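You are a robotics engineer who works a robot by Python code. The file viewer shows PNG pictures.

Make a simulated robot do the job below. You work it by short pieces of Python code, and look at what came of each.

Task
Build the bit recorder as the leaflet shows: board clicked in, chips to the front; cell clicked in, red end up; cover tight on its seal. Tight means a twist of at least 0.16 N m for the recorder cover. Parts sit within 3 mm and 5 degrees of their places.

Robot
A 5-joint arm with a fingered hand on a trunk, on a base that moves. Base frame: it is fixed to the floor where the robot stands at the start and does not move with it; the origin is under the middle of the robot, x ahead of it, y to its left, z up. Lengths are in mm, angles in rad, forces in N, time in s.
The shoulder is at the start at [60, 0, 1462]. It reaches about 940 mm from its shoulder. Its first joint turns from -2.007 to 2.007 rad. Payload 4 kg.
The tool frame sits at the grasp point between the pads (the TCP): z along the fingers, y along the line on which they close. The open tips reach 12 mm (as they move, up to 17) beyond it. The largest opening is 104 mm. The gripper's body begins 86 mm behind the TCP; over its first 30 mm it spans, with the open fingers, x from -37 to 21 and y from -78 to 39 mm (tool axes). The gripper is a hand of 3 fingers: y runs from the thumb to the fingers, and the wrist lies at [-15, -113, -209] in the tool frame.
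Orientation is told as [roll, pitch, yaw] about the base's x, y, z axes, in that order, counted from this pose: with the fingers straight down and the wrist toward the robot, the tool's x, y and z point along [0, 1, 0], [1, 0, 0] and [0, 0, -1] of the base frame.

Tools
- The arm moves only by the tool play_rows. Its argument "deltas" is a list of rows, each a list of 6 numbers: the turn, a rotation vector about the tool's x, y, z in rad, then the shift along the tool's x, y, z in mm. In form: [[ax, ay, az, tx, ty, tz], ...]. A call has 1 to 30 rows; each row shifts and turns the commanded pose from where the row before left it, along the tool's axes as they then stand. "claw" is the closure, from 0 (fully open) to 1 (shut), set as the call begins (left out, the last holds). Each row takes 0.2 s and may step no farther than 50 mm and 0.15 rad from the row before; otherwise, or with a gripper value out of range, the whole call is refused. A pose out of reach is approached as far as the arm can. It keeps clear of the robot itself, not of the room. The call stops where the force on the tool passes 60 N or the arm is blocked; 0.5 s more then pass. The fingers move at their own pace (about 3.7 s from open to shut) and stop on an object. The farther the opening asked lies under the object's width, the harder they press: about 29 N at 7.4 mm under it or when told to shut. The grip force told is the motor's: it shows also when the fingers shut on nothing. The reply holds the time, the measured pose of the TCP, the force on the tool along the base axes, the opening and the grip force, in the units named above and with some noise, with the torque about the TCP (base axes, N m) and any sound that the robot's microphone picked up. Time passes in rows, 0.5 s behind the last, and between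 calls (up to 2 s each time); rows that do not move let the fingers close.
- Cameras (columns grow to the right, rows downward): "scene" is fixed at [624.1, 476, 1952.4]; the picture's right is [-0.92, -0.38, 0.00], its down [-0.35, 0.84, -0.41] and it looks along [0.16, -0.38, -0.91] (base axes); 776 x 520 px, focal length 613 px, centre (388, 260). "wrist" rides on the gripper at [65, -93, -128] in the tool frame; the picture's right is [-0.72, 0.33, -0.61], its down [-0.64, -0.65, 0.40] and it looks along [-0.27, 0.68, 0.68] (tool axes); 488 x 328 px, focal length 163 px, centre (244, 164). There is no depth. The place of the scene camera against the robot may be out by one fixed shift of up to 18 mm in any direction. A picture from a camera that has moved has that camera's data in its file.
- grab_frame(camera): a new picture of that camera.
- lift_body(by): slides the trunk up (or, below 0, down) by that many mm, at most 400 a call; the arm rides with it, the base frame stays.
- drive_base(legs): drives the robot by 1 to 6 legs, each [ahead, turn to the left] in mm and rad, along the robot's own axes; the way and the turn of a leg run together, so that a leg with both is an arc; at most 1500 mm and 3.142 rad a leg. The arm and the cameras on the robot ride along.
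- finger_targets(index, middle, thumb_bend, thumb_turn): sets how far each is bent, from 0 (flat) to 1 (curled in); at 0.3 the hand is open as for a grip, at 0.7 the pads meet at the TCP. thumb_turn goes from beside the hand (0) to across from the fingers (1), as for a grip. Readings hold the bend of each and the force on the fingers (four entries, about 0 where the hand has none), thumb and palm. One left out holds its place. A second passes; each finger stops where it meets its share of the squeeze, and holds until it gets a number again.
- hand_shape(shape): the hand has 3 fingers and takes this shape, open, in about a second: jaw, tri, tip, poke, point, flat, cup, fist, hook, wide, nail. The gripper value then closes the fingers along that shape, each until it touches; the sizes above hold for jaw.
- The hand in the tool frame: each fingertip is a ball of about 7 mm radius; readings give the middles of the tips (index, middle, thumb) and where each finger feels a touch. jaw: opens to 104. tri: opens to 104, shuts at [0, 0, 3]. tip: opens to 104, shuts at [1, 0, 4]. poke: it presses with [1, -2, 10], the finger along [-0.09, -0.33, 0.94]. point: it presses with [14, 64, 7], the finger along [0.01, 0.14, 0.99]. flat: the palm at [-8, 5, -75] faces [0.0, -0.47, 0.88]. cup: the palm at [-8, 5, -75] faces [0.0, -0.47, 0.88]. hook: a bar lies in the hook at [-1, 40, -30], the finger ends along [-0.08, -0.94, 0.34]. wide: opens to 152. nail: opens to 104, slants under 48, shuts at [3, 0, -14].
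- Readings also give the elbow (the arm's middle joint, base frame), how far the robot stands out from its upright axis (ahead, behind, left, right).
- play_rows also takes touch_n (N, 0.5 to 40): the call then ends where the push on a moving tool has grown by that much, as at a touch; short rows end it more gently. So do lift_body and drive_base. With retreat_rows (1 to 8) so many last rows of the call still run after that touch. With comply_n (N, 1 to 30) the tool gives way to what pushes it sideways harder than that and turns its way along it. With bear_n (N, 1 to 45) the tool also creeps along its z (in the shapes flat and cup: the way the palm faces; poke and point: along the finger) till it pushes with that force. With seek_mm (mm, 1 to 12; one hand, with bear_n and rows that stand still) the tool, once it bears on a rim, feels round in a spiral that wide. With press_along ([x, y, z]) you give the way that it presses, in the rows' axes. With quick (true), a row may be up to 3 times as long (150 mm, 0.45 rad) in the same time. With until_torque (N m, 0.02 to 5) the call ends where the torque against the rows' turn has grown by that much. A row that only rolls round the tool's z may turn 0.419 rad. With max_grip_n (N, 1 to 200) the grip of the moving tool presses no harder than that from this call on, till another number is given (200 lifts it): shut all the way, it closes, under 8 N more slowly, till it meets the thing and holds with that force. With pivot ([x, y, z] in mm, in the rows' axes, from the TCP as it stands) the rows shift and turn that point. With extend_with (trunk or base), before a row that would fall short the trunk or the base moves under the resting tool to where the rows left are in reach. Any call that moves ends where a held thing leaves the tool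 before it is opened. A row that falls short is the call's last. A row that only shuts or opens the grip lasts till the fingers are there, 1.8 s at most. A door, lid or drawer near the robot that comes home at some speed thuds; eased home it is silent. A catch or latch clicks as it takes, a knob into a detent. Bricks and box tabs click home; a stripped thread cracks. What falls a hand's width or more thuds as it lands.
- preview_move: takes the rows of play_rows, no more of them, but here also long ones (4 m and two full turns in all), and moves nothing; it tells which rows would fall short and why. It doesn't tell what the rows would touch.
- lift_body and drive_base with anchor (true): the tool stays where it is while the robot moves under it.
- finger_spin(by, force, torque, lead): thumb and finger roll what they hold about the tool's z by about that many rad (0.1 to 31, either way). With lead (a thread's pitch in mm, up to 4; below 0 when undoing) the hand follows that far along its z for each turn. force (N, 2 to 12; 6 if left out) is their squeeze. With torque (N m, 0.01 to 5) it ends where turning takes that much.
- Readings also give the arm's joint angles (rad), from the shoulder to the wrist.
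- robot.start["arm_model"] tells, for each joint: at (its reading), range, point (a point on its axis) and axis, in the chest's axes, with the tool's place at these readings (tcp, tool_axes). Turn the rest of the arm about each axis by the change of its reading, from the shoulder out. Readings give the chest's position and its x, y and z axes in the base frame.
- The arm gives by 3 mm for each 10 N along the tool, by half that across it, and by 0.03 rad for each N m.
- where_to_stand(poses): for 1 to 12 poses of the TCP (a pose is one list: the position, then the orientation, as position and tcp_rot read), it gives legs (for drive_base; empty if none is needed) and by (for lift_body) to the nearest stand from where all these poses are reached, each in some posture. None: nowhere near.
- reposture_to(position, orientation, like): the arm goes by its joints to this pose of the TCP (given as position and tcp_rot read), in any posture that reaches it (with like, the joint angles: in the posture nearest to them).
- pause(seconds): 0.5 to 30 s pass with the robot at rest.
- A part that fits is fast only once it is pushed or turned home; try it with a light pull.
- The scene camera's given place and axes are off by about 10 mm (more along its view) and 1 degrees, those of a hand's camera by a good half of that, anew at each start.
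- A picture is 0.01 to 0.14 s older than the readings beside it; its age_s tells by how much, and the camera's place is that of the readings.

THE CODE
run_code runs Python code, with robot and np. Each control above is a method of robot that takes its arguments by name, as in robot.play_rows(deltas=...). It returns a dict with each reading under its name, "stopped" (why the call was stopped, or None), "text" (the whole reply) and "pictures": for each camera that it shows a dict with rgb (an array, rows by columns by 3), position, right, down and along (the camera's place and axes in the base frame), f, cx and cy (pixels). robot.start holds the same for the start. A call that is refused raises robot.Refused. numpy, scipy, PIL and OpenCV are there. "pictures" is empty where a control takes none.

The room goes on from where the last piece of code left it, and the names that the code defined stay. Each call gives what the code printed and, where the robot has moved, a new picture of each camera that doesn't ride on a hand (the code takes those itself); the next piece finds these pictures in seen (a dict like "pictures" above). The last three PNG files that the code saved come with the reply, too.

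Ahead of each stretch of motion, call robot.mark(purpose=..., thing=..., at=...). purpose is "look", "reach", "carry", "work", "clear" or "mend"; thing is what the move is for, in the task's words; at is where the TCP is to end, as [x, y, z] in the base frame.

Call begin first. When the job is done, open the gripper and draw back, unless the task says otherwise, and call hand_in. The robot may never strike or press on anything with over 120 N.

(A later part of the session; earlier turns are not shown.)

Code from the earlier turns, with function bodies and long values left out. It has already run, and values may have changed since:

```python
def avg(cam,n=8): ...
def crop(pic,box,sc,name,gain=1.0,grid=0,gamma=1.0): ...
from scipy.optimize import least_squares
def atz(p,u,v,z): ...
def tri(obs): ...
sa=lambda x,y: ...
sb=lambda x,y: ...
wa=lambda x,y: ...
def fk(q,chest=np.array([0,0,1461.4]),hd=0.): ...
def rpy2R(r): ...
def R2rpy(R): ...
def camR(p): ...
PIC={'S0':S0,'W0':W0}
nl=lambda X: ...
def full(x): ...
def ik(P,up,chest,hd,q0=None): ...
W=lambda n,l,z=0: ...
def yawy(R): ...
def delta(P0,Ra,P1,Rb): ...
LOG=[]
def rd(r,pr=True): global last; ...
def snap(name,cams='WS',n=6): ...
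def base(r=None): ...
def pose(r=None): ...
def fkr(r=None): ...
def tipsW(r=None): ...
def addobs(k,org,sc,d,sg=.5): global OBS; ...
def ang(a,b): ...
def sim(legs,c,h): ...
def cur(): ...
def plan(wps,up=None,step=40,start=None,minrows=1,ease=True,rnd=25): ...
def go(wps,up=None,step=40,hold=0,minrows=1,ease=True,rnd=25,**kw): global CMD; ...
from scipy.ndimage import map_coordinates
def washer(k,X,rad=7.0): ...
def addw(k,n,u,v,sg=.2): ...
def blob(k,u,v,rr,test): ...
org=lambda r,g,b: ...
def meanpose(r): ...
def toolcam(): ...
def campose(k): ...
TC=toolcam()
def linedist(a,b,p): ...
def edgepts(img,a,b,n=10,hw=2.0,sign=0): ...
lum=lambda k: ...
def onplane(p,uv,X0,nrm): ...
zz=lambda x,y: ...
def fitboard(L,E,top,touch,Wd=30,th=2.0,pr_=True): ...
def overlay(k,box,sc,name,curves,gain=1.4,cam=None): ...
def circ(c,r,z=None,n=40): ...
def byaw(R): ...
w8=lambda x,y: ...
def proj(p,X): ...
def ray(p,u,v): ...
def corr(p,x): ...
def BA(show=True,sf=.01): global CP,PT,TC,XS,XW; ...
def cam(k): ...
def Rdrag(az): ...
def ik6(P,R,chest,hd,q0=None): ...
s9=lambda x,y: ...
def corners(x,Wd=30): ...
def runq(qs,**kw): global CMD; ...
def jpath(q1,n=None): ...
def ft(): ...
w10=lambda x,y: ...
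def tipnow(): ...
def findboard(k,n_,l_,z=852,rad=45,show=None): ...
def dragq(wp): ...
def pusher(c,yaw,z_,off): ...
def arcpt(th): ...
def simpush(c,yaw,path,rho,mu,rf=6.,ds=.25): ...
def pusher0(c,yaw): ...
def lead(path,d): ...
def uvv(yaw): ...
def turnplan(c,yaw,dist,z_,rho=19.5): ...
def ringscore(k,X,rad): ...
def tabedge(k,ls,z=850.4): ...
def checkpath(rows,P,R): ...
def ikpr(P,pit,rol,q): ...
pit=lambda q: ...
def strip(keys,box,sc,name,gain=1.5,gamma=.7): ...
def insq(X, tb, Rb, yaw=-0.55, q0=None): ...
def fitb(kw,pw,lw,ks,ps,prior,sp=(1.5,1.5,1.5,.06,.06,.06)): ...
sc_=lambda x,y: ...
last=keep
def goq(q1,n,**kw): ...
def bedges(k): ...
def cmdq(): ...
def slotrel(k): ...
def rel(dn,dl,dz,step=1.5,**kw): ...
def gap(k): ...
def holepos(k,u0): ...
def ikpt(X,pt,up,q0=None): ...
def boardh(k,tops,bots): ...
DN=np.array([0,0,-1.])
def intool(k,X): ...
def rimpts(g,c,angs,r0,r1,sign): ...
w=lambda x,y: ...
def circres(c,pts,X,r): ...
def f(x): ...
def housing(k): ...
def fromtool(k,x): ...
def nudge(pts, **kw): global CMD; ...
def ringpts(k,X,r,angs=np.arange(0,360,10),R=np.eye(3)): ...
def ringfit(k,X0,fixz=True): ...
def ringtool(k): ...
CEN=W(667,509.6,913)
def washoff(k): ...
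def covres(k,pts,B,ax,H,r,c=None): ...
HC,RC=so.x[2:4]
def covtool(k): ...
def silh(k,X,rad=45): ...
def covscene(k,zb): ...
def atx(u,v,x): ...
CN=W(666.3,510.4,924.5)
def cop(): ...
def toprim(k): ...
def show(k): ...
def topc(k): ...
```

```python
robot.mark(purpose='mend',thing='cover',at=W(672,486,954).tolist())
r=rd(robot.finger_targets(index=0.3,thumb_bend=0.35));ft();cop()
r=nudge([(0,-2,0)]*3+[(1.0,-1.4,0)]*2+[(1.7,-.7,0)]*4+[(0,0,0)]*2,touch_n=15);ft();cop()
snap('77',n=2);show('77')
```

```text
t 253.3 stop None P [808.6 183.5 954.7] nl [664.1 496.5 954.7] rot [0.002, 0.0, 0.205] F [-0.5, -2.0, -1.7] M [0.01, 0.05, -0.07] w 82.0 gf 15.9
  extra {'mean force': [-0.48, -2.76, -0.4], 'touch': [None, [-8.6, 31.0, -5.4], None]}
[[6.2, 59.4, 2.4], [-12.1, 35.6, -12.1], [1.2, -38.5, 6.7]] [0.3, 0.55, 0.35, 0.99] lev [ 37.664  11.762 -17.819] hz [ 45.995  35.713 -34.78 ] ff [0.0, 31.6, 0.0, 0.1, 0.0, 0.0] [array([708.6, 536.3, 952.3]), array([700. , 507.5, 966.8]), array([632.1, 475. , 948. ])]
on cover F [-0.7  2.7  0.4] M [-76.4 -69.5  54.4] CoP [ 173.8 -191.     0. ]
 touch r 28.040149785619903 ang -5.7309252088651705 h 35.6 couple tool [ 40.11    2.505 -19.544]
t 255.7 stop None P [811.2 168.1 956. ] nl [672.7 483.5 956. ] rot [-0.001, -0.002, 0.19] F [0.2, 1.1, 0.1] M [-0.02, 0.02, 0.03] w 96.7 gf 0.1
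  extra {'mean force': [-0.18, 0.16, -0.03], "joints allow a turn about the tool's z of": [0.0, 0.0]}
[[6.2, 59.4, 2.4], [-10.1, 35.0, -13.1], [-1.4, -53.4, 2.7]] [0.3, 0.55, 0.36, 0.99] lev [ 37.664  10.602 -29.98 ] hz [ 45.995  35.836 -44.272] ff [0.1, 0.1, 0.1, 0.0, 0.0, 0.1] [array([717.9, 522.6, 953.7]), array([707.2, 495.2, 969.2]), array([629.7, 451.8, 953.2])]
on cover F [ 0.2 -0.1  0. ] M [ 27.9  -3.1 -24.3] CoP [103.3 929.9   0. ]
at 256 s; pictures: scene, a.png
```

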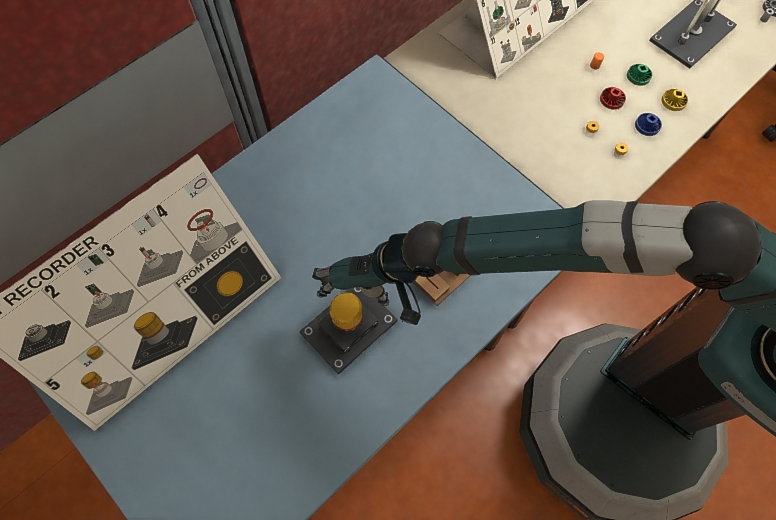

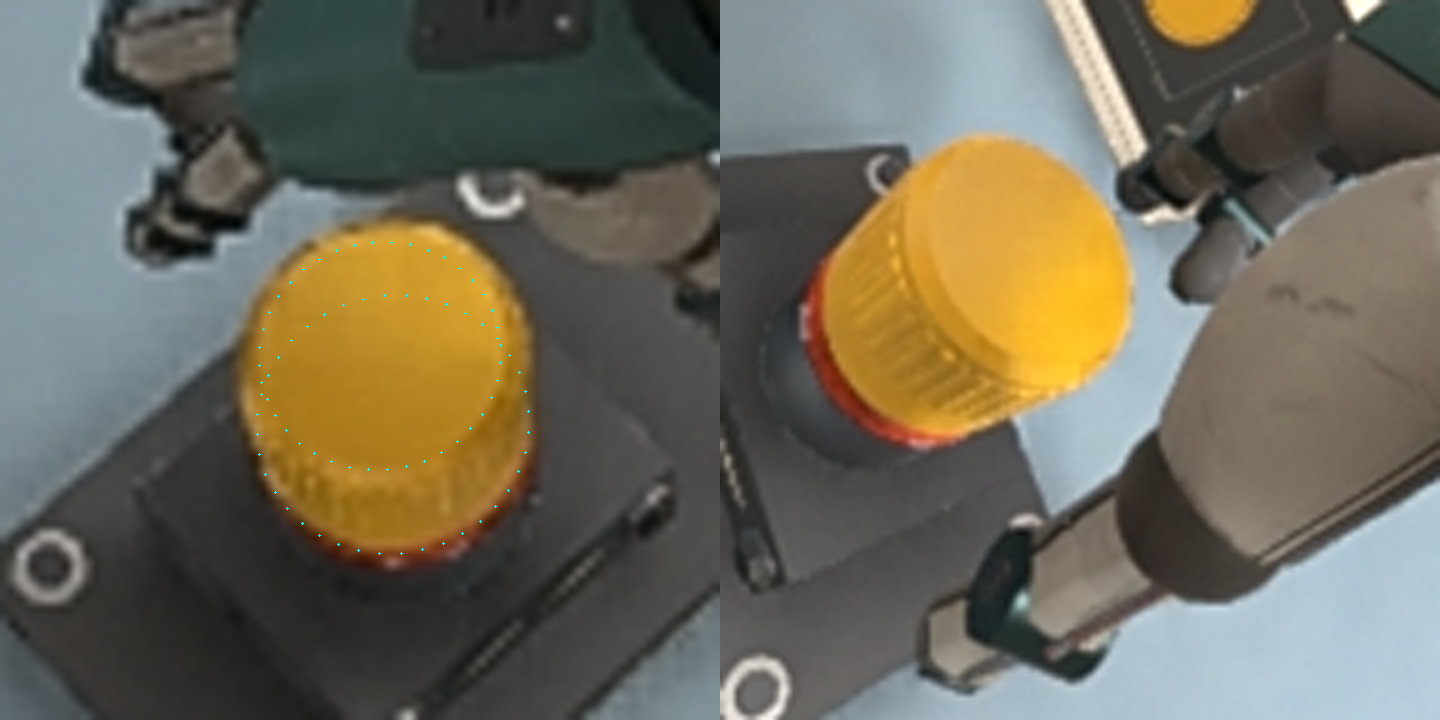

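```python
def covw(k,zb):
    o=washoff(k);p=silh(k,np.r_[CN[:2],zb+20]+o)
    def un(x): ax=np.array([x[3],x[4],1]);return x[:3],ax/np.linalg.norm(ax)
    so=least_squares(lambda x:covres(k,p,*un(x),HC,RC)/.3,np.r_[CN[:2],zb,.001,.001],loss='soft_l1');print(k,round(so.cost,1),nl(so.x[:3]),'corr',nl(so.x[:3]-o),'tilt',nl(np.degrees(np.r_[so.x[3:],0])))
def covs(k,zb):
    p=silh(k,np.r_[CN[:2],zb+20])
    def un(x): ax=np.array([x[2],x[3],1]);return np.r_[x[:2],zb],ax/np.linalg.norm(ax)
    so=least_squares(lambda x:covres(k,p,*un(x),HC,RC)/.3,np.r_[CN[:2],.001,.001],loss='soft_l1');print(k,round(so.cost,1),nl(np.r_[so.x[:2],zb]),'tilt',nl(np.degrees(np.r_[so.x[2:],0])))
covw('W77',924);covs('S77',924)
AXI=W(665.8,510.1,0)
q,(Pg,Rg)=ikpt(AXI+[0,0,953],np.array([.9,-.3,4]),DN);print(nl(Pg))
robot.mark(purpose='mend',thing='cover',at=(Pg+[0,0,28]).tolist())
CMD=None;Pc=cur()[0]
r=go([Pc+[0,0,22],Pg+[0,0,28]],up=DN,step=14,rnd=12)
r=rd(robot.hand_shape(shape='tip'));ft()
```

```text
w_fl 6.85 1.37 [-0.6 -0.4  0. ]
w_fr 6.62 0.71 [0.2 0.5 0. ]
w_nr 6.23 1.84 [-0.6  0.4  0. ]
w_nl 6.27 1.82 [-0.7 -0.1  0. ]
W77 19.1 [665.5 509.7 925.3] corr [666.1 509.6 925.3] tilt [-4.7 -1.1  0. ]
S77 14.7 [665.6 510.5 924. ] tilt [ 2.3 -3.4  0. ]
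[666.6 509.6 957. ]
t 257.2 stop None P [815.  194.  984.8] nl [665.6 508.7 984.8] rot [0.002, -0.001, 0.217] F [-0.9, -0.8, -0.3] M [-0.01, 0.02, -0.02] w 96.8 gf 0.1
  extra {"joints allow a turn about the tool's z of": [0.0, 0.0]}
  rows 5 aim [816.205 194.382 985.   ] err [-0.829 -0.183 -0.43 ] rot err [ 0.002  0.    -0.003] chest z 1110.2
t 258.1 stop None P [815.  194.1 984.6] nl [665.6 508.8 984.6] rot [0.002, -0.001, 0.217] F [1.0, -0.1, 0.0] M [-0.02, -0.02, 0.0] w 97.7 gf 0.1
[[0.1, 58.7, 1.6], [-8.8, -3.2, -45.1], [0.0, -60.2, 2.4]] [0.31, 0.91, 0.3, 0.97] lev [ 36.604 -37.944 -34.312] hz [ 45.917  24.586 -49.522] ff [0.0, 0.1, 0.0, 0.0, 0.1, 0.0] [array([712.8, 543.8, 983.1]), array([ 668.3,  499.7, 1029.7]), array([617.2, 473.1, 982.1])]
at 258 s; pictures: scene
```

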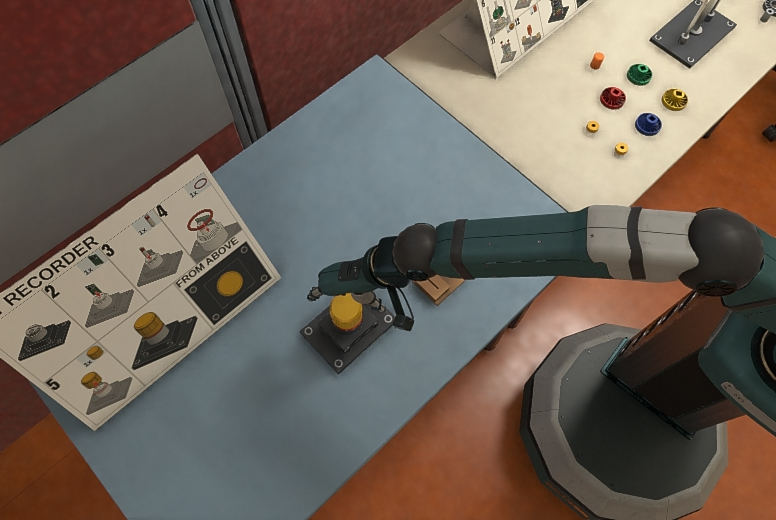

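```python
Pg2=Pg+W(.2,.6,-2)
robot.mark(purpose='reach',thing='cover',at=Pg2.tolist())
r=go([Pg2],up=DN,step=6,claw=0.36,touch_n=5);ft()
snap('78',n=3)
if r['stopped'] is None and max(r['finger forces'])<1:
    robot.mark(purpose='work',thing='cover',at=Pg2.tolist())
    r=rd(robot.finger_spin(by=0.8,force=6,torque=0.2,lead=3));ft();print(r['text'])
snap('79',n=3);show('79')
```

```text
t 260.4 stop None P [815.6 194.6 953.9] nl [665.9 509.5 953.9] rot [0.002, -0.001, 0.217] F [0.4, -0.3, 0.3] M [0.01, 0.0, -0.02] w 70.2 gf 0.1
  extra {"joints allow a turn about the tool's z of": [0.0, 0.0]}
  rows 7 aim [816.632 194.849 955.   ] err [-1.039 -0.33  -1.348] rot err [ 0.002  0.001 -0.004] chest z 1110.2
[[0.1, 40.8, 4.1], [-8.6, -4.2, -46.6], [-0.1, -40.6, 3.3]] [0.44, 0.93, 0.42, 1.0] lev [ 27.828 -39.744 -21.798] hz [ 30.117  24.69  -34.411] ff [0.0, 0.1, 0.0, 0.1, 0.0, 0.0] [array([698.7, 533.8, 949.8]), array([ 667.7,  500. , 1000.5]), array([633.3, 485.3, 950.6])]
t 268.6 stop None P [815.6 194.8 954.2] nl [665.9 509.7 954.2] rot [0.002, -0.001, 0.217] F [0.1, 0.0, -0.1] M [0.0, 0.0, 0.03] w 57.6 gf 0.2
  extra {'mean force': [0.05, 0.12, -0.03], 'fingers rolled': 0.75, 'strokes': 2}
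[[6.9, 36.3, 4.5], [-8.5, -3.9, -51.1], [-7.3, -33.9, 3.3]] [0.47, 0.95, 0.46, 1.0] lev [ 25.439 -43.157 -17.765] hz [ 26.282  27.638 -29.06 ] ff [0.0, 0.0, 0.1, 0.0, 0.0, 0.0] [array([691. , 536.8, 949.8]), array([ 667.8,  500.4, 1005.3]), array([642.9, 483.7, 950.9])]
time_s: 268.6
position: [815.6, 194.8, 954.2]
tcp_rot: [0.002, -0.001, 0.217]
contact_force: [0.1, 0.0, -0.1]
mean force: [0.05, 0.12, -0.03]
moment: [0.0, 0.0, 0.03]
gripper_width: 57.6
gripper_force: 0.2
shape: tip
bend: [0.47, 0.95, 0.46, 1.0]
finger forces: [0.0, 0.0, 0.1, 0.0, 0.0, 0.0]
fingertips: [[6.9, 36.3, 4.5], [-8.5, -3.9, -51.1], [-7.3, -33.9, 3.3]]
joint angles: [1.019, 0.866, 0.0, 1.211, 0.0, 0.419, 0.003]
elbow: [389.5, 84.3, 1299.6]
trunk travel left (down, up): [-624.0, 366.0]
robot x, y, heading: [89.1, -35.9, 1.246]
stands out: [497.0, 286.0, 326.0, 656.0]
chest position: [92.6, -35.9, 1110.2]
chest axes: [[0.3246, 0.9458, 0.0], [-0.9458, 0.3246, 0.0001], [0.0001, 0.0, 1.0]]
fingers rolled: 0.75
strokes: 2
at 269 s; pictures: scene, a.png
```

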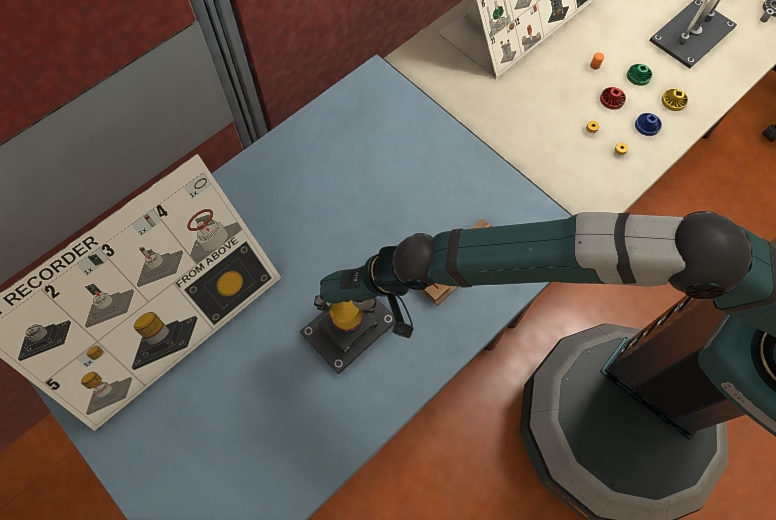

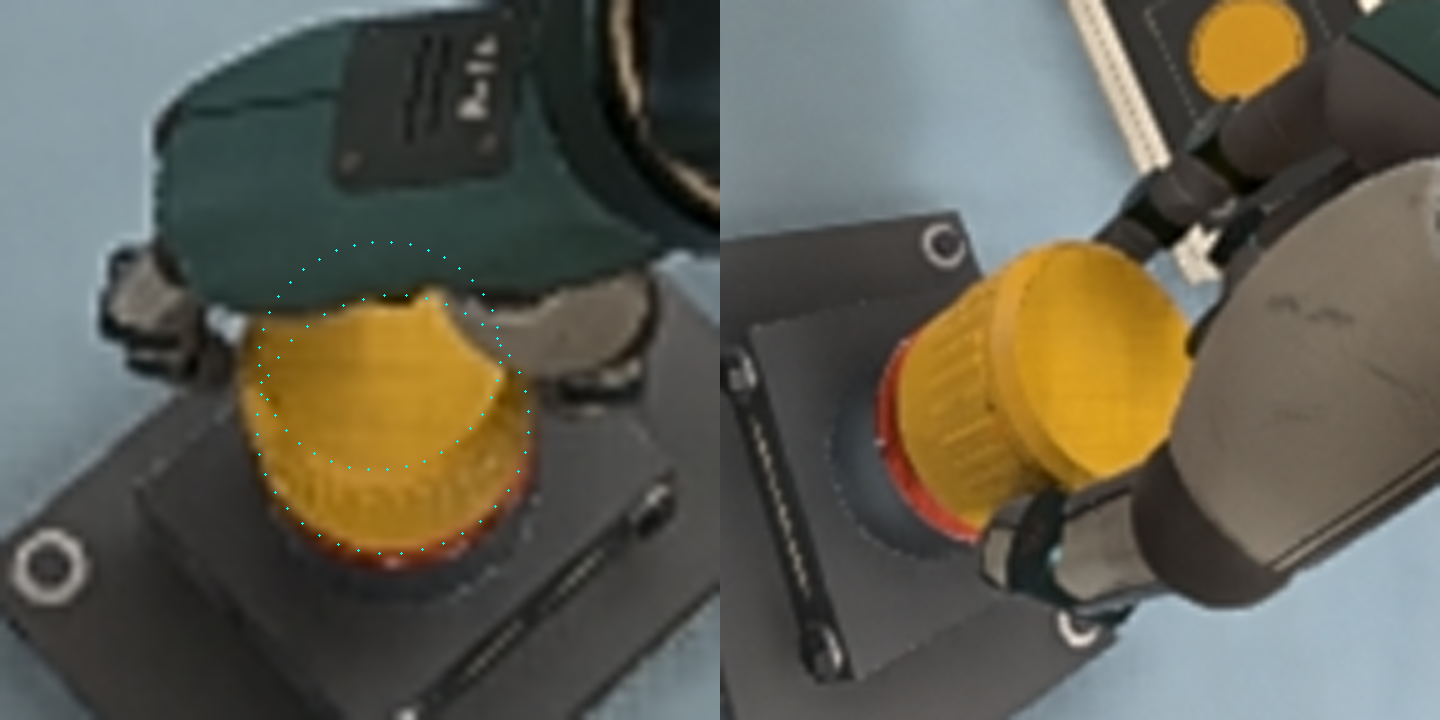

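```python
def gap(k):
    # height of the cover's lower edge along its near side, from the wrist picture, tied to the plate's washers
    import io,contextlib
    with contextlib.redirect_stdout(io.StringIO()): o=washoff(k)
    im=PIC[k]['rgb'].astype(float);yl=im[...,1]-im[...,2];c=cam(k);A=W(666.3,510.2,0)+o
    a0=np.arctan2(*(c['position']-A)[1::-1]);out=[]
    for da in np.radians([-50,-35,-20,-5,10,25]):
        e=np.array([np.cos(a0+da),np.sin(a0+da),0]);zs=np.arange(934,905,-.1);uv=proj(c,A+RC*e+zs[:,None]*[0,0,1]);pr=map_coordinates(yl,(uv-.5)[:,::-1].T,order=3)
        th=(pr[:30].mean()+pr.min())/2;out.append(zs[np.argmax(pr<th)])
    print(k,np.round(out,1),round(np.mean(out),2))
r=rd(robot.finger_spin(by=3.0,force=6,torque=0.2,lead=3));ft()
snap('80',n=3);show('80')
for k in ['77','78','79','80']: gap('W'+k)
```

```text
t 285.5 stop None P [815.3 194.5 953.5] nl [665.7 509.3 953.5] rot [0.002, -0.001, 0.217] F [-0.3, -0.3, 0.2] M [-0.02, -0.02, -0.05] w 73.3 gf 0.1
  extra {'mean force': [1.08, -0.21, 0.05], 'fingers rolled': 3.002, 'strokes': 7}
[[11.7, 35.2, 5.0], [-8.5, -3.9, -51.1], [-12.2, -32.9, 4.0]] [0.48, 0.95, 0.36, 1.0] lev [ 25.176 -43.157 -16.604] hz [ 25.103  27.638 -28.682] ff [0.0, 0.0, 0.1, 0.1, 0.0, 0.1] [array([687.1, 539.6, 948.6]), array([ 667.6,  500. , 1004.6]), array([646.5, 480. , 949.4])]
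W77 [922.7 923.8 923.4 922.8 922.9 923.1] 923.12
code47:4: RuntimeWarning: invalid value encountered in scalar divide
  g=PIC[k]['rgb'].mean(2);f=lambda r:map_coordinates(g,(proj(cam(k),circ(X,r))-.5)[:,::-1].T,order=1);a,b=f(rad),f(rad*.3);return np.percentile(a,15)/b.mean()
W78 [923.4 924.  924.  923.6 923.6 923.4] 923.67
W79 [922.3 923.5 923.8 922.9 923.  922.9] 923.07
W80 [921.  922.3 922.2 921.8 921.7 921.2] 921.7
at 286 s; pictures: scene, a.png
```

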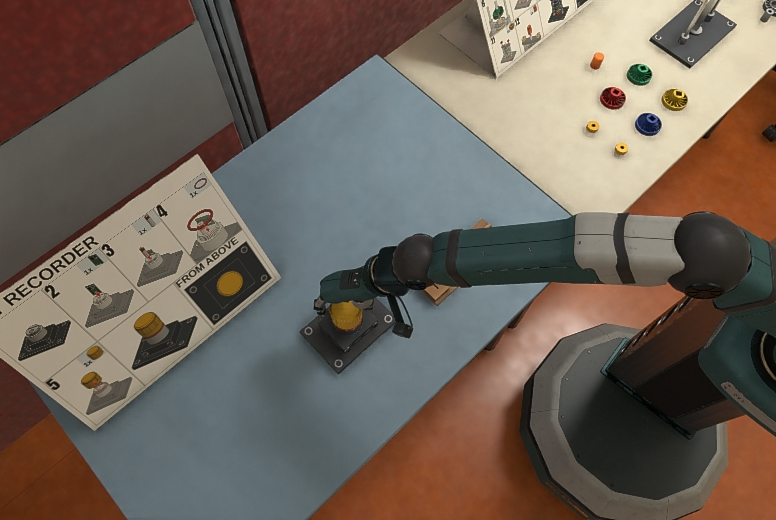

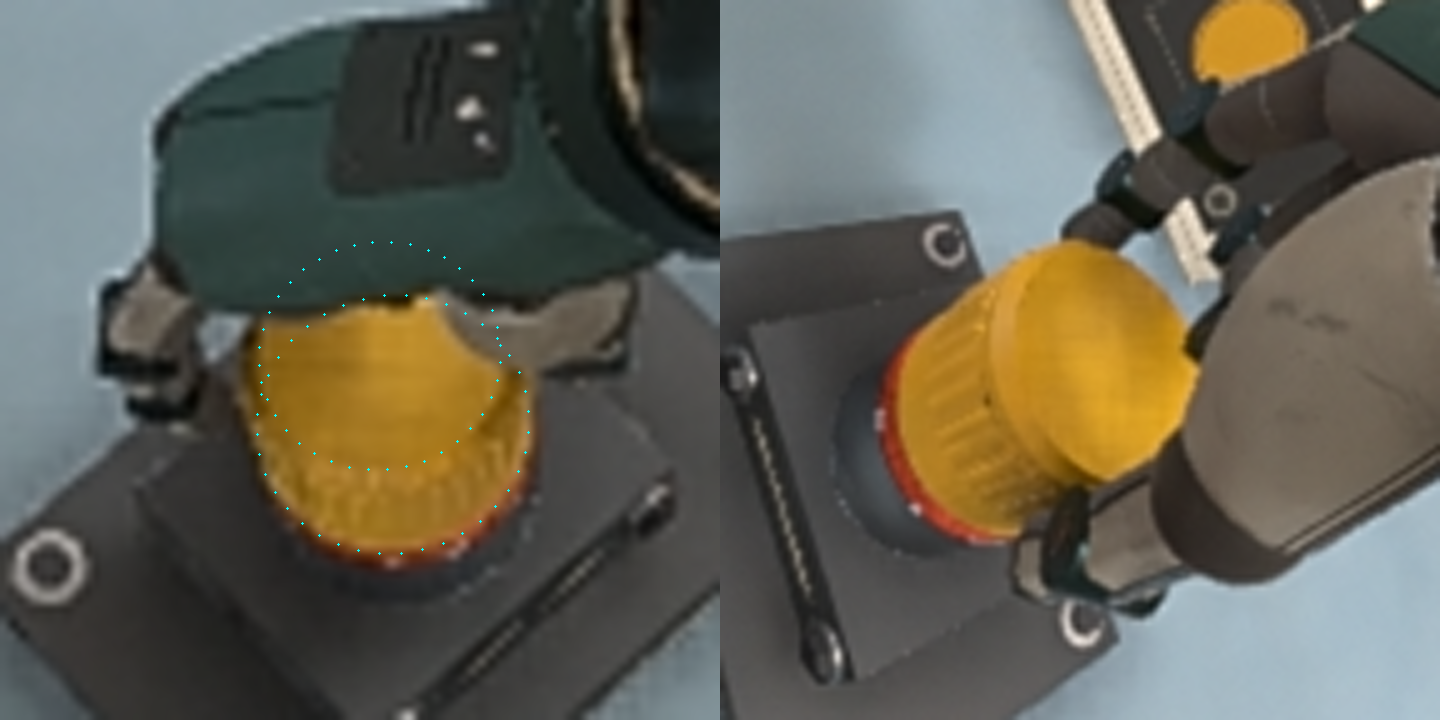

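```python
robot.mark(purpose='work',thing='cover',at=(Pg2+[0,0,-6]).tolist())
r=rd(robot.finger_spin(by=12.0,force=10,torque=0.22,lead=3));ft();print(r['text'])
snap('81',n=3);show('81');gap('W81')
```

```text
t 328.5 stop the wrist has no room to roll P [816.2 194.7 947.2] nl [666.4 509.8 947.2] rot [0.002, -0.001, 0.219] F [0.1, 0.5, 0.1] M [-0.02, 0.0, 0.0] w 48.4 gf 9.2
  extra {'mean force': [0.95, 0.92, -0.01], 'touch': [[-0.5, 27.5, 4.1], None, [0.5, -25.9, 2.9]], 'fingers rolled': 10.367, 'strokes': 18}
[[-0.2, 31.9, 4.9], [-9.0, -3.7, -55.4], [-0.9, -31.8, 2.5]] [0.5, 0.99, 0.51, 1.0] lev [ 23.111 -46.471 -17.141] hz [ 22.528  30.385 -26.901] ff [9.1, 0.0, 0.0, 0.0, 8.2, 0.1] [array([692.2, 528.7, 942.3]), array([ 668.9,  500.3, 1002.6]), array([641.4, 490.2, 944.7])]
time_s: 328.5
position: [816.2, 194.7, 947.2]
tcp_rot: [0.002, -0.001, 0.219]
contact_force: [0.1, 0.5, 0.1]
mean force: [0.95, 0.92, -0.01]
moment: [-0.02, 0.0, 0.0]
gripper_width: 48.4
gripper_force: 9.2
shape: tip
bend: [0.5, 0.99, 0.51, 1.0]
finger forces: [9.1, 0.0, 0.0, 0.0, 8.2, 0.1]
fingertips: [[-0.2, 31.9, 4.9], [-9.0, -3.7, -55.4], [-0.9, -31.8, 2.5]]
touch: [[-0.5, 27.5, 4.1], -, [0.5, -25.9, 2.9]]
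joint angles: [1.018, 0.876, 0.0, 1.211, 0.0, 0.408, 0.003]
elbow: [392.0, 88.1, 1297.0]
trunk travel left (down, up): [-624.0, 366.0]
robot x, y, heading: [89.1, -35.9, 1.245]
stands out: [493.0, 286.0, 326.0, 657.0]
chest position: [92.7, -35.8, 1110.2]
chest axes: [[0.3248, 0.9458, -0.0002], [-0.9458, 0.3248, 0.0002], [0.0003, 0.0001, 1.0]]
fingers rolled: 10.367
strokes: 18
stopped: the wrist has no room to roll
W81 [917.9 918.6 918.8 918.  917.3 915.2] 917.63
at 329 s; pictures: scene, a.png
```

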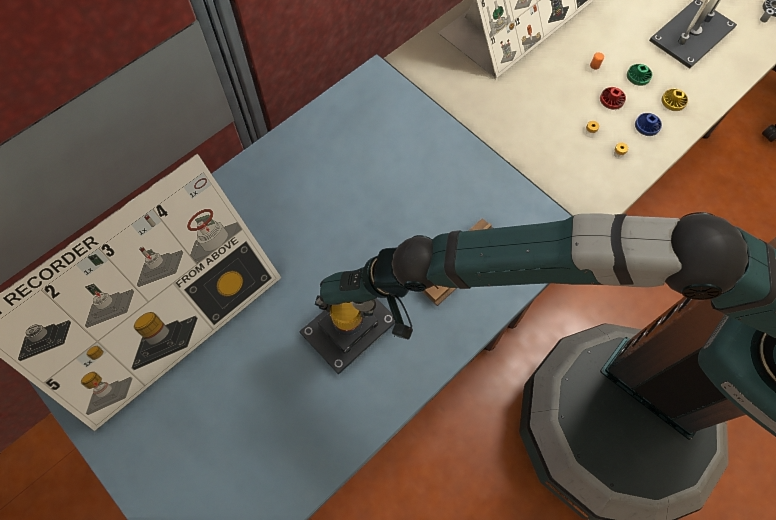

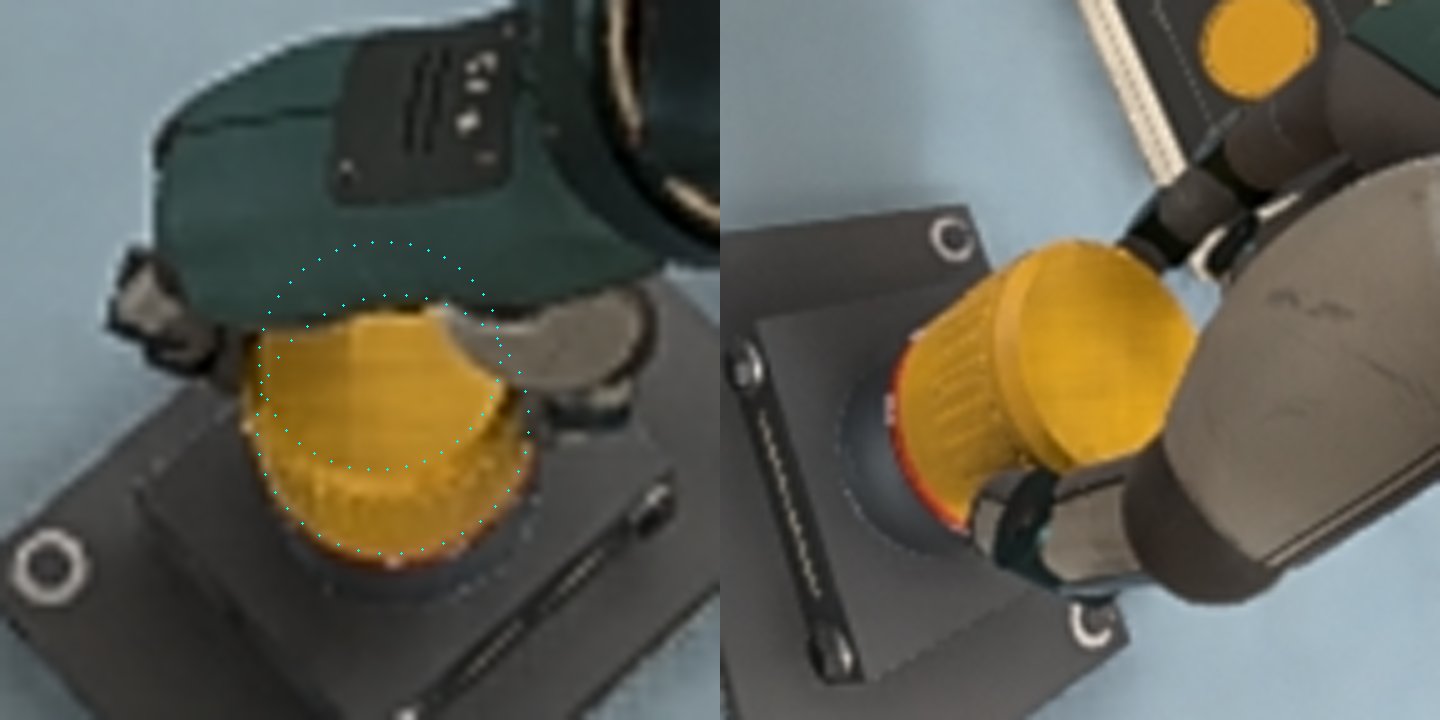

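```python
robot.mark(purpose='work',thing='cover',at=cur()[0].tolist())
r=rd(robot.play_rows(deltas=[[0]*6]*3,claw=1,max_grip_n=15));ft()
PM=np.array([0,.5,3.5]);Pc,Rc=cur();XM=Pc+Rc@PM
def swing(al): return ikpt(XM,PM,[np.sin(al),0,-np.cos(al)])
for al in (-.3,-.1,0,.1,.3):
    q,(P_,R_)=swing(al);print(al,q,'yaw of y',np.arctan2(R_[1,1],R_[0,1]),'y up',R_[2,1],'cam z',(P_+R_@TC['position'])[2])
```

```text
t 329.2 stop None P [816.1 194.8 947.3] nl [666.3 509.9 947.3] rot [0.002, -0.001, 0.219] F [0.9, 1.4, 0.2] M [0.0, 0.02, 0.06] w 47.3 gf 14.7
  extra {'mean force': [0.87, 0.98, -0.33], 'touch': [[-0.5, 27.5, 3.7], None, [0.1, -26.2, 2.9]], "joints allow a turn about the tool's z of": [0.0, 0.0]}
[[-0.2, 31.9, 4.9], [-9.5, -2.0, -59.6], [-0.2, -30.9, 2.5]] [0.51, 1.0, 0.53, 1.0] lev [ 23.111 -48.802 -16.599] hz [ 22.528  34.271 -26.182] ff [14.6, 0.0, 0.0, 0.1, 14.0, 0.0] [array([692.1, 528.7, 942.4]), array([ 670.4,  500.9, 1006.9]), array([641.6, 491.3, 944.8])]
-0.3 [ 0.993  0.853  0.     1.268  0.     0.317 -0.475] yaw of y 0.6212672026375659 y up -3.9229528902493957e-16 cam z 1050.4688603947773
-0.1 [ 1.01   0.876  0.     1.208  0.     0.405 -0.165] yaw of y 0.36231770570165045 y up 1.0129764205692066e-16 cam z 1067.6071846679206
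0 [ 1.018  0.876  0.     1.209  0.     0.41  -0.   ] yaw of y 0.2219291205386224 y up 9.173492929704927e-17 cam z 1074.3631948491575
0.1 [1.026 0.867 0.    1.234 0.    0.388 0.165] yaw of y 0.08209819425637617 y up 3.427096378879736e-16 cam z 1079.8163174507981
0.3 [1.039 0.834 0.    1.333 0.    0.272 0.475] yaw of y -0.17287425540722962 y up -3.5662078628266695e-16 cam z 1086.6095191475033
at 329 s; pictures: scene
```

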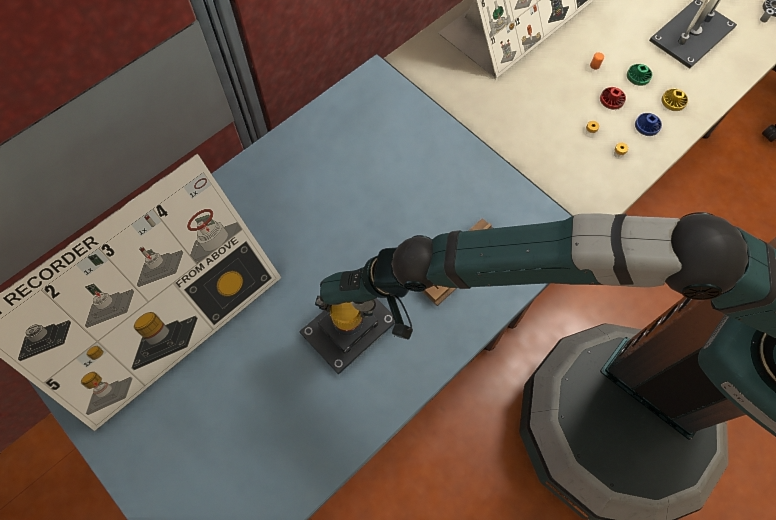

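```python
CMD=swing(0)[1]
r=runq([swing(a)[0] for a in np.arange(1,21)*.0125],until_torque=0.2);ft();print(r['text'])
def mz():
    F=np.array(last['contact_force']);M=np.array(last['moment']);P,R=pose();A=W(666.3,510.2,0)
    return M[2]+np.cross((P-A)/1000,F)[2]
print('Mz',mz(),'up',pose()[1][2])
snap('82',n=3);show('82');gap('W82')
```

```text
t 333.2 stop stopped in row 11: the torque grew by the amount asked; the commanded pose is now the measured one P [816.2 197.9 947.3] nl [665.1 512.8 947.3] rot [0.124, 0.002, 0.053] F [3.6, -1.1, -0.1] M [-0.02, 0.03, 0.19] w 46.0 gf 15.2
  extra {'touch': [[-0.4, 28.5, 3.8], None, [-1.2, -24.7, 3.4]], "joints allow a turn about the tool's z of": [0.0, 0.0], 'stopped in row 11': 'the torque grew by the amount asked; the commanded pose is now the measured one'}
  rows 20 err [-2.2  2.5  0.6] rot err [-0.126  0.005  0.167] chest z 1110.9
[[-0.2, 31.9, 4.9], [-9.5, -2.0, -59.6], [-1.0, -29.5, 2.4]] [0.5, 1.0, 0.54, 1.0] lev [ 23.111 -48.802 -15.837] hz [ 22.528  34.271 -25.004] ff [15.8, 0.0, 0.1, 0.0, 12.5, 0.1] [array([693.4, 527.6, 942.3]), array([ 671.1,  496.9, 1005.3]), array([639.2, 498.7, 944.9])]
time_s: 333.2
position: [816.2, 197.9, 947.3]
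tcp_rot: [0.124, 0.002, 0.053]
contact_force: [3.6, -1.1, -0.1]
moment: [-0.02, 0.03, 0.19]
gripper_width: 46.0
gripper_force: 15.2
shape: tip
bend: [0.5, 1.0, 0.54, 1.0]
finger forces: [15.8, 0.0, 0.1, 0.0, 12.5, 0.1]
fingertips: [[-0.2, 31.9, 4.9], [-9.5, -2.0, -59.6], [-1.0, -29.5, 2.4]]
touch: [[-0.4, 28.5, 3.8], -, [-1.2, -24.7, 3.4]]
joint angles: [1.023, 0.864, 0.0, 1.241, 0.0, 0.382, 0.204]
elbow: [383.0, 80.2, 1303.6]
joints allow a turn about the tool's z of: [0.0, 0.0]
trunk travel left (down, up): [-624.0, 366.0]
robot x, y, heading: [89.1, -35.9, 1.245]
stands out: [483.0, 286.0, 326.0, 660.0]
chest position: [91.6, -36.5, 1110.9]
chest axes: [[0.3252, 0.9457, -0.0001], [-0.9457, 0.3252, 0.0006], [0.0006, -0.0001, 1.0]]
stopped in row 11: the torque grew by the amount asked; the commanded pose is now the measured one
Mz 0.17986977304524923 up [ 0.124 -0.002 -0.992]
W82 [919.2 919.5 918.5 917.9 916.2 911.7] 917.17
at 333 s; pictures: scene, a.png
```

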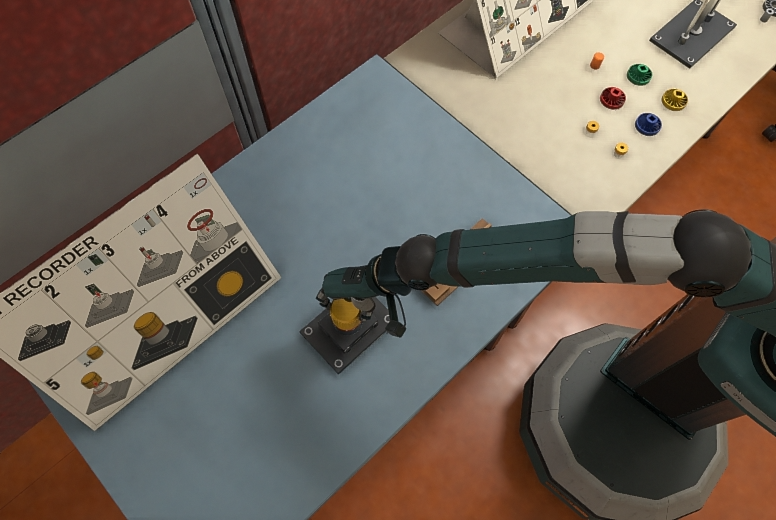

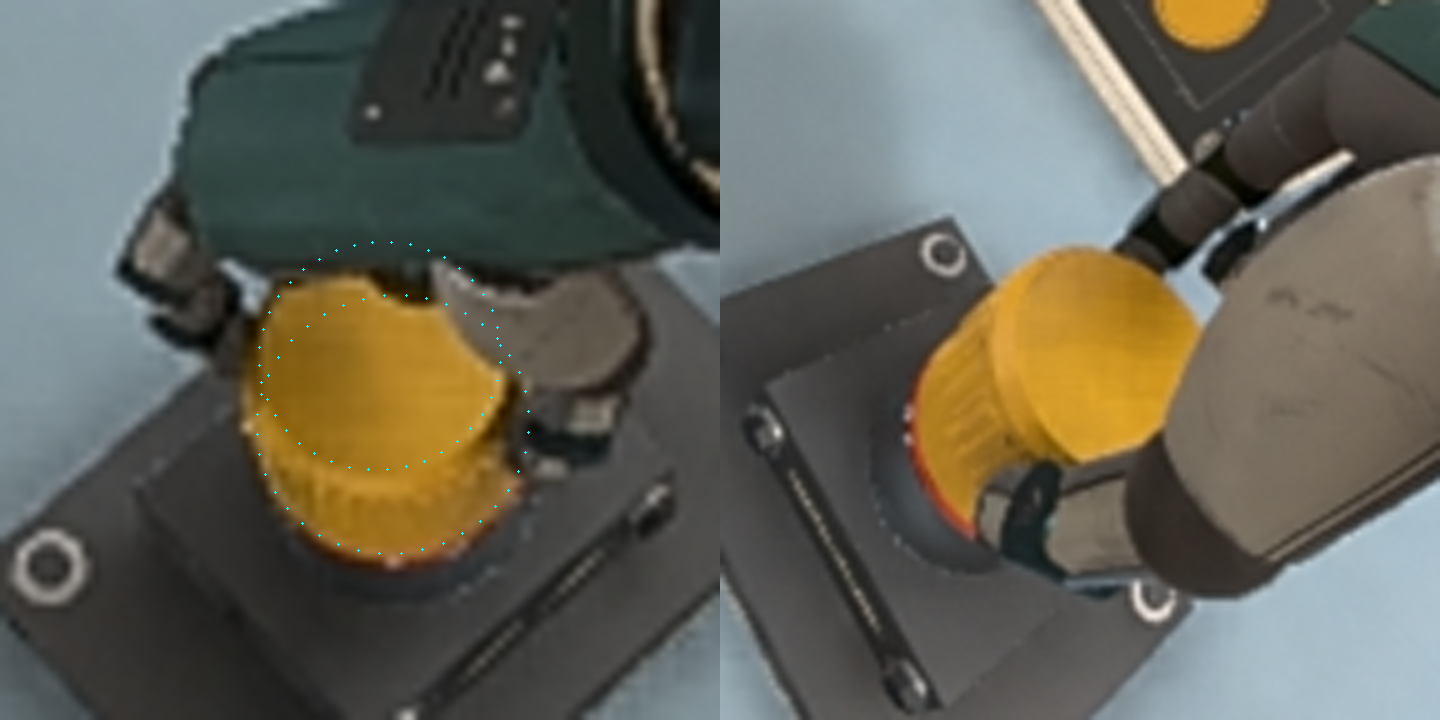

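```python
Pc,Rc=cur();XM=Pc+Rc@PM;a0=np.arcsin(Rc[2,0])
CMD=swing(a0)[1]
r=runq([swing(a0+a)[0] for a in np.arange(1,11)*.0125],until_torque=0.13);ft();ms=[mz()]
for i in range(2):
    rd(robot.pause(seconds=0.5));ms.append(mz())
print('Mz',ms,'up',pose()[1][2])
snap('83',n=4);show('83')
```

```text
t 336.9 stop stopped in row 10: the torque grew by the amount asked; the commanded pose is now the measured one P [815.8 200.1 947.9] nl [663.9 514.6 947.9] rot [0.235, -0.003, -0.086] F [2.1, -4.2, 0.7] M [-0.03, -0.04, 0.27] w 46.4 gf 15.6
  extra {'touch': [[-0.5, 27.7, 4.3], None, [0.0, -23.4, 3.3]], "joints allow a turn about the tool's z of": [0.0, 0.0], 'stopped in row 10': 'the torque grew by the amount asked; the commanded pose is now the measured one'}
  rows 10 err [-1.   2.7  0.5] rot err [-0.014 -0.002  0.022] chest z 1110.9
[[-0.2, 31.9, 4.9], [-9.5, -2.0, -59.6], [-0.2, -29.8, 2.6]] [0.51, 1.0, 0.53, 1.0] lev [ 23.111 -48.802 -15.857] hz [ 22.528  34.271 -25.364] ff [14.9, 0.1, 0.0, 0.0, 13.2, 0.1] [array([693.7, 525.9, 943.2]), array([ 669.4,  492.1, 1003.6]), array([635.6, 505.3, 945.2])]
t 337.5 stop None P [815.8 200.1 947.9] nl [663.9 514.6 947.9] rot [0.235, -0.003, -0.086] F [2.1, -3.8, 0.4] M [0.0, 0.01, 0.26] w 46.4 gf 15.0
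  extra {'mean force': [1.74, -3.23, 0.14], 'touch': [[-0.1, 28.2, 3.7], None, [0.5, -24.5, 3.1]]}
t 338.0 stop None P [815.8 200.2 947.9] nl [663.8 514.7 947.9] rot [0.235, -0.003, -0.086] F [2.1, -3.8, 0.0] M [-0.04, -0.02, 0.3] w 46.4 gf 15.3
  extra {'mean force': [1.53, -3.85, -0.05], 'touch': [[-0.1, 28.0, 4.1], None, [1.2, -24.3, 2.4]]}
Mz [np.float64(0.26119473077954375), np.float64(0.25102978128972847), np.float64(0.29081978128972846)] up [ 0.233  0.003 -0.973]
at 338 s; pictures: scene, a.png
```

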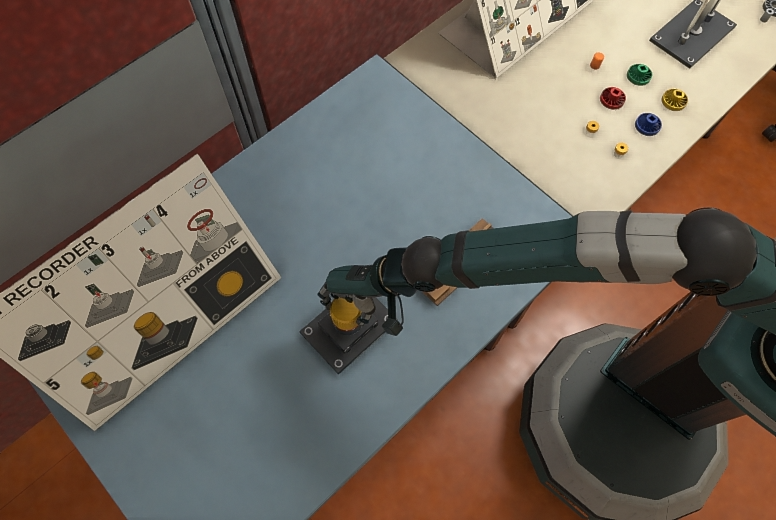

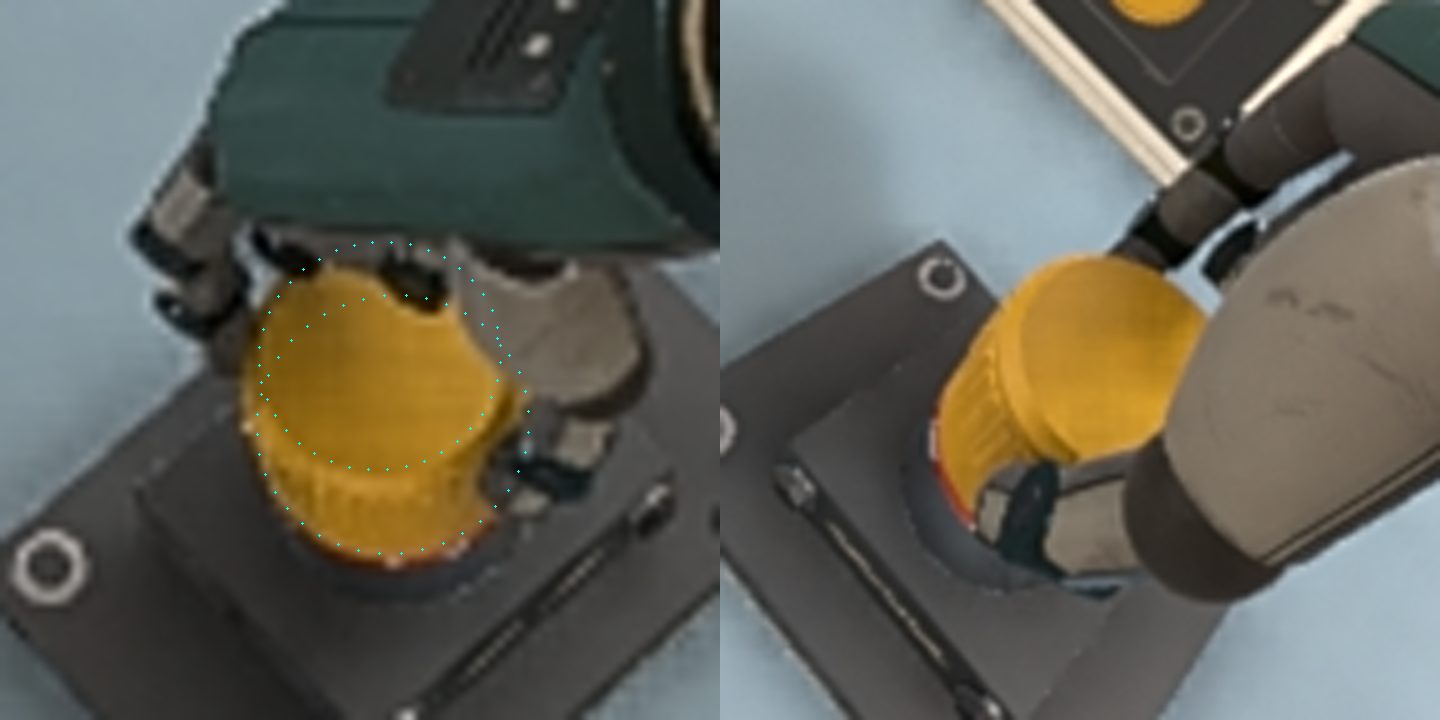

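```python
Pc,Rc=cur();Pe=Pc+W(-110,-90,130)
robot.mark(purpose='clear',thing='cover',at=Pe.tolist())
r=rd(robot.play_rows(deltas=[[0]*6],claw=0.0));ft()
assert max(r['finger forces'])<1
CMD=None
r=go([Pc+[0,0,60],Pe],up=DN,step=25,rnd=30);ft()
snap('84',n=8)
crop(PIC['S84'],(295,275,405,385),9,'a.png',gain=1.3)
u,v=proj(cam('W84'),W(666.3,510.2,925)).astype(int);print(u,v)
crop(PIC['W84'],(max(u-45,0),max(v-45,0),u+45,v+45),11,'b.png',gain=1.3)
crop(PIC['W81'],(185,165,245,235),14,'c.png',gain=1.4)
covs('S84',918)
print([ (x['time_s'],k,v) for x in LOG if x['time_s']>205 for k,v in x.items() if 'sound' in k or 'heard' in k])
```

```text
t 340.3 stop None P [815.7 200.5 947.8] nl [663.6 514.9 947.8] rot [0.235, -0.003, -0.086] F [1.1, 0.0, -0.5] M [0.0, -0.02, -0.02] w 91.0 gf 0.0
  extra {'mean force': [0.72, 0.17, -0.23], "joints allow a turn about the tool's z of": [0.0, 0.0]}
[[-0.3, 57.9, 1.8], [-9.2, -4.5, -47.1], [-0.2, -58.9, 0.2]] [0.31, 0.93, 0.35, 0.97] lev [ 36.282 -40.323 -35.287] hz [ 45.158  24.751 -47.16 ] ff [0.0, 0.0, 0.0, 0.0, 0.1, 0.1] [array([718.3, 534. , 946.2]), array([665.8, 494.6, 991.4]), array([608. , 495.6, 947.4])]
t 343.4 stop None P [ 679.   163.2 1078.5] nl [ 553.9  425.3 1078.5] rot [0.006, -0.001, 0.212] F [0.5, -0.5, 0.6] M [0.0, -0.03, -0.01] w 91.0 gf 0.1
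  extra {"joints allow a turn about the tool's z of": [0.0, 0.0]}
  rows 11 aim [ 677.945  162.81  1077.981] err [ 0.027 -0.146  0.611] rot err [ 0.006  0.001 -0.009] chest z 1110.9
[[-0.3, 57.9, 1.8], [-9.2, -4.5, -47.1], [-0.2, -58.9, 0.2]] [0.31, 0.93, 0.35, 0.97] lev [ 36.282 -40.323 -35.287] hz [ 45.158  24.751 -47.16 ] ff [0.1, 0.1, 0.0, 0.0, 0.0, 0.0] [array([ 600.8,  459.2, 1076.8]), array([ 555.8,  414.9, 1125.5]), array([ 506.5,  390.4, 1078.2])]
218 161
S84 15.2 [666.  510.1 918. ] tilt [ 2.6 -3.4  0. ]
[]
at 347 s; pictures: scene, a.png, b.png, c.png
```

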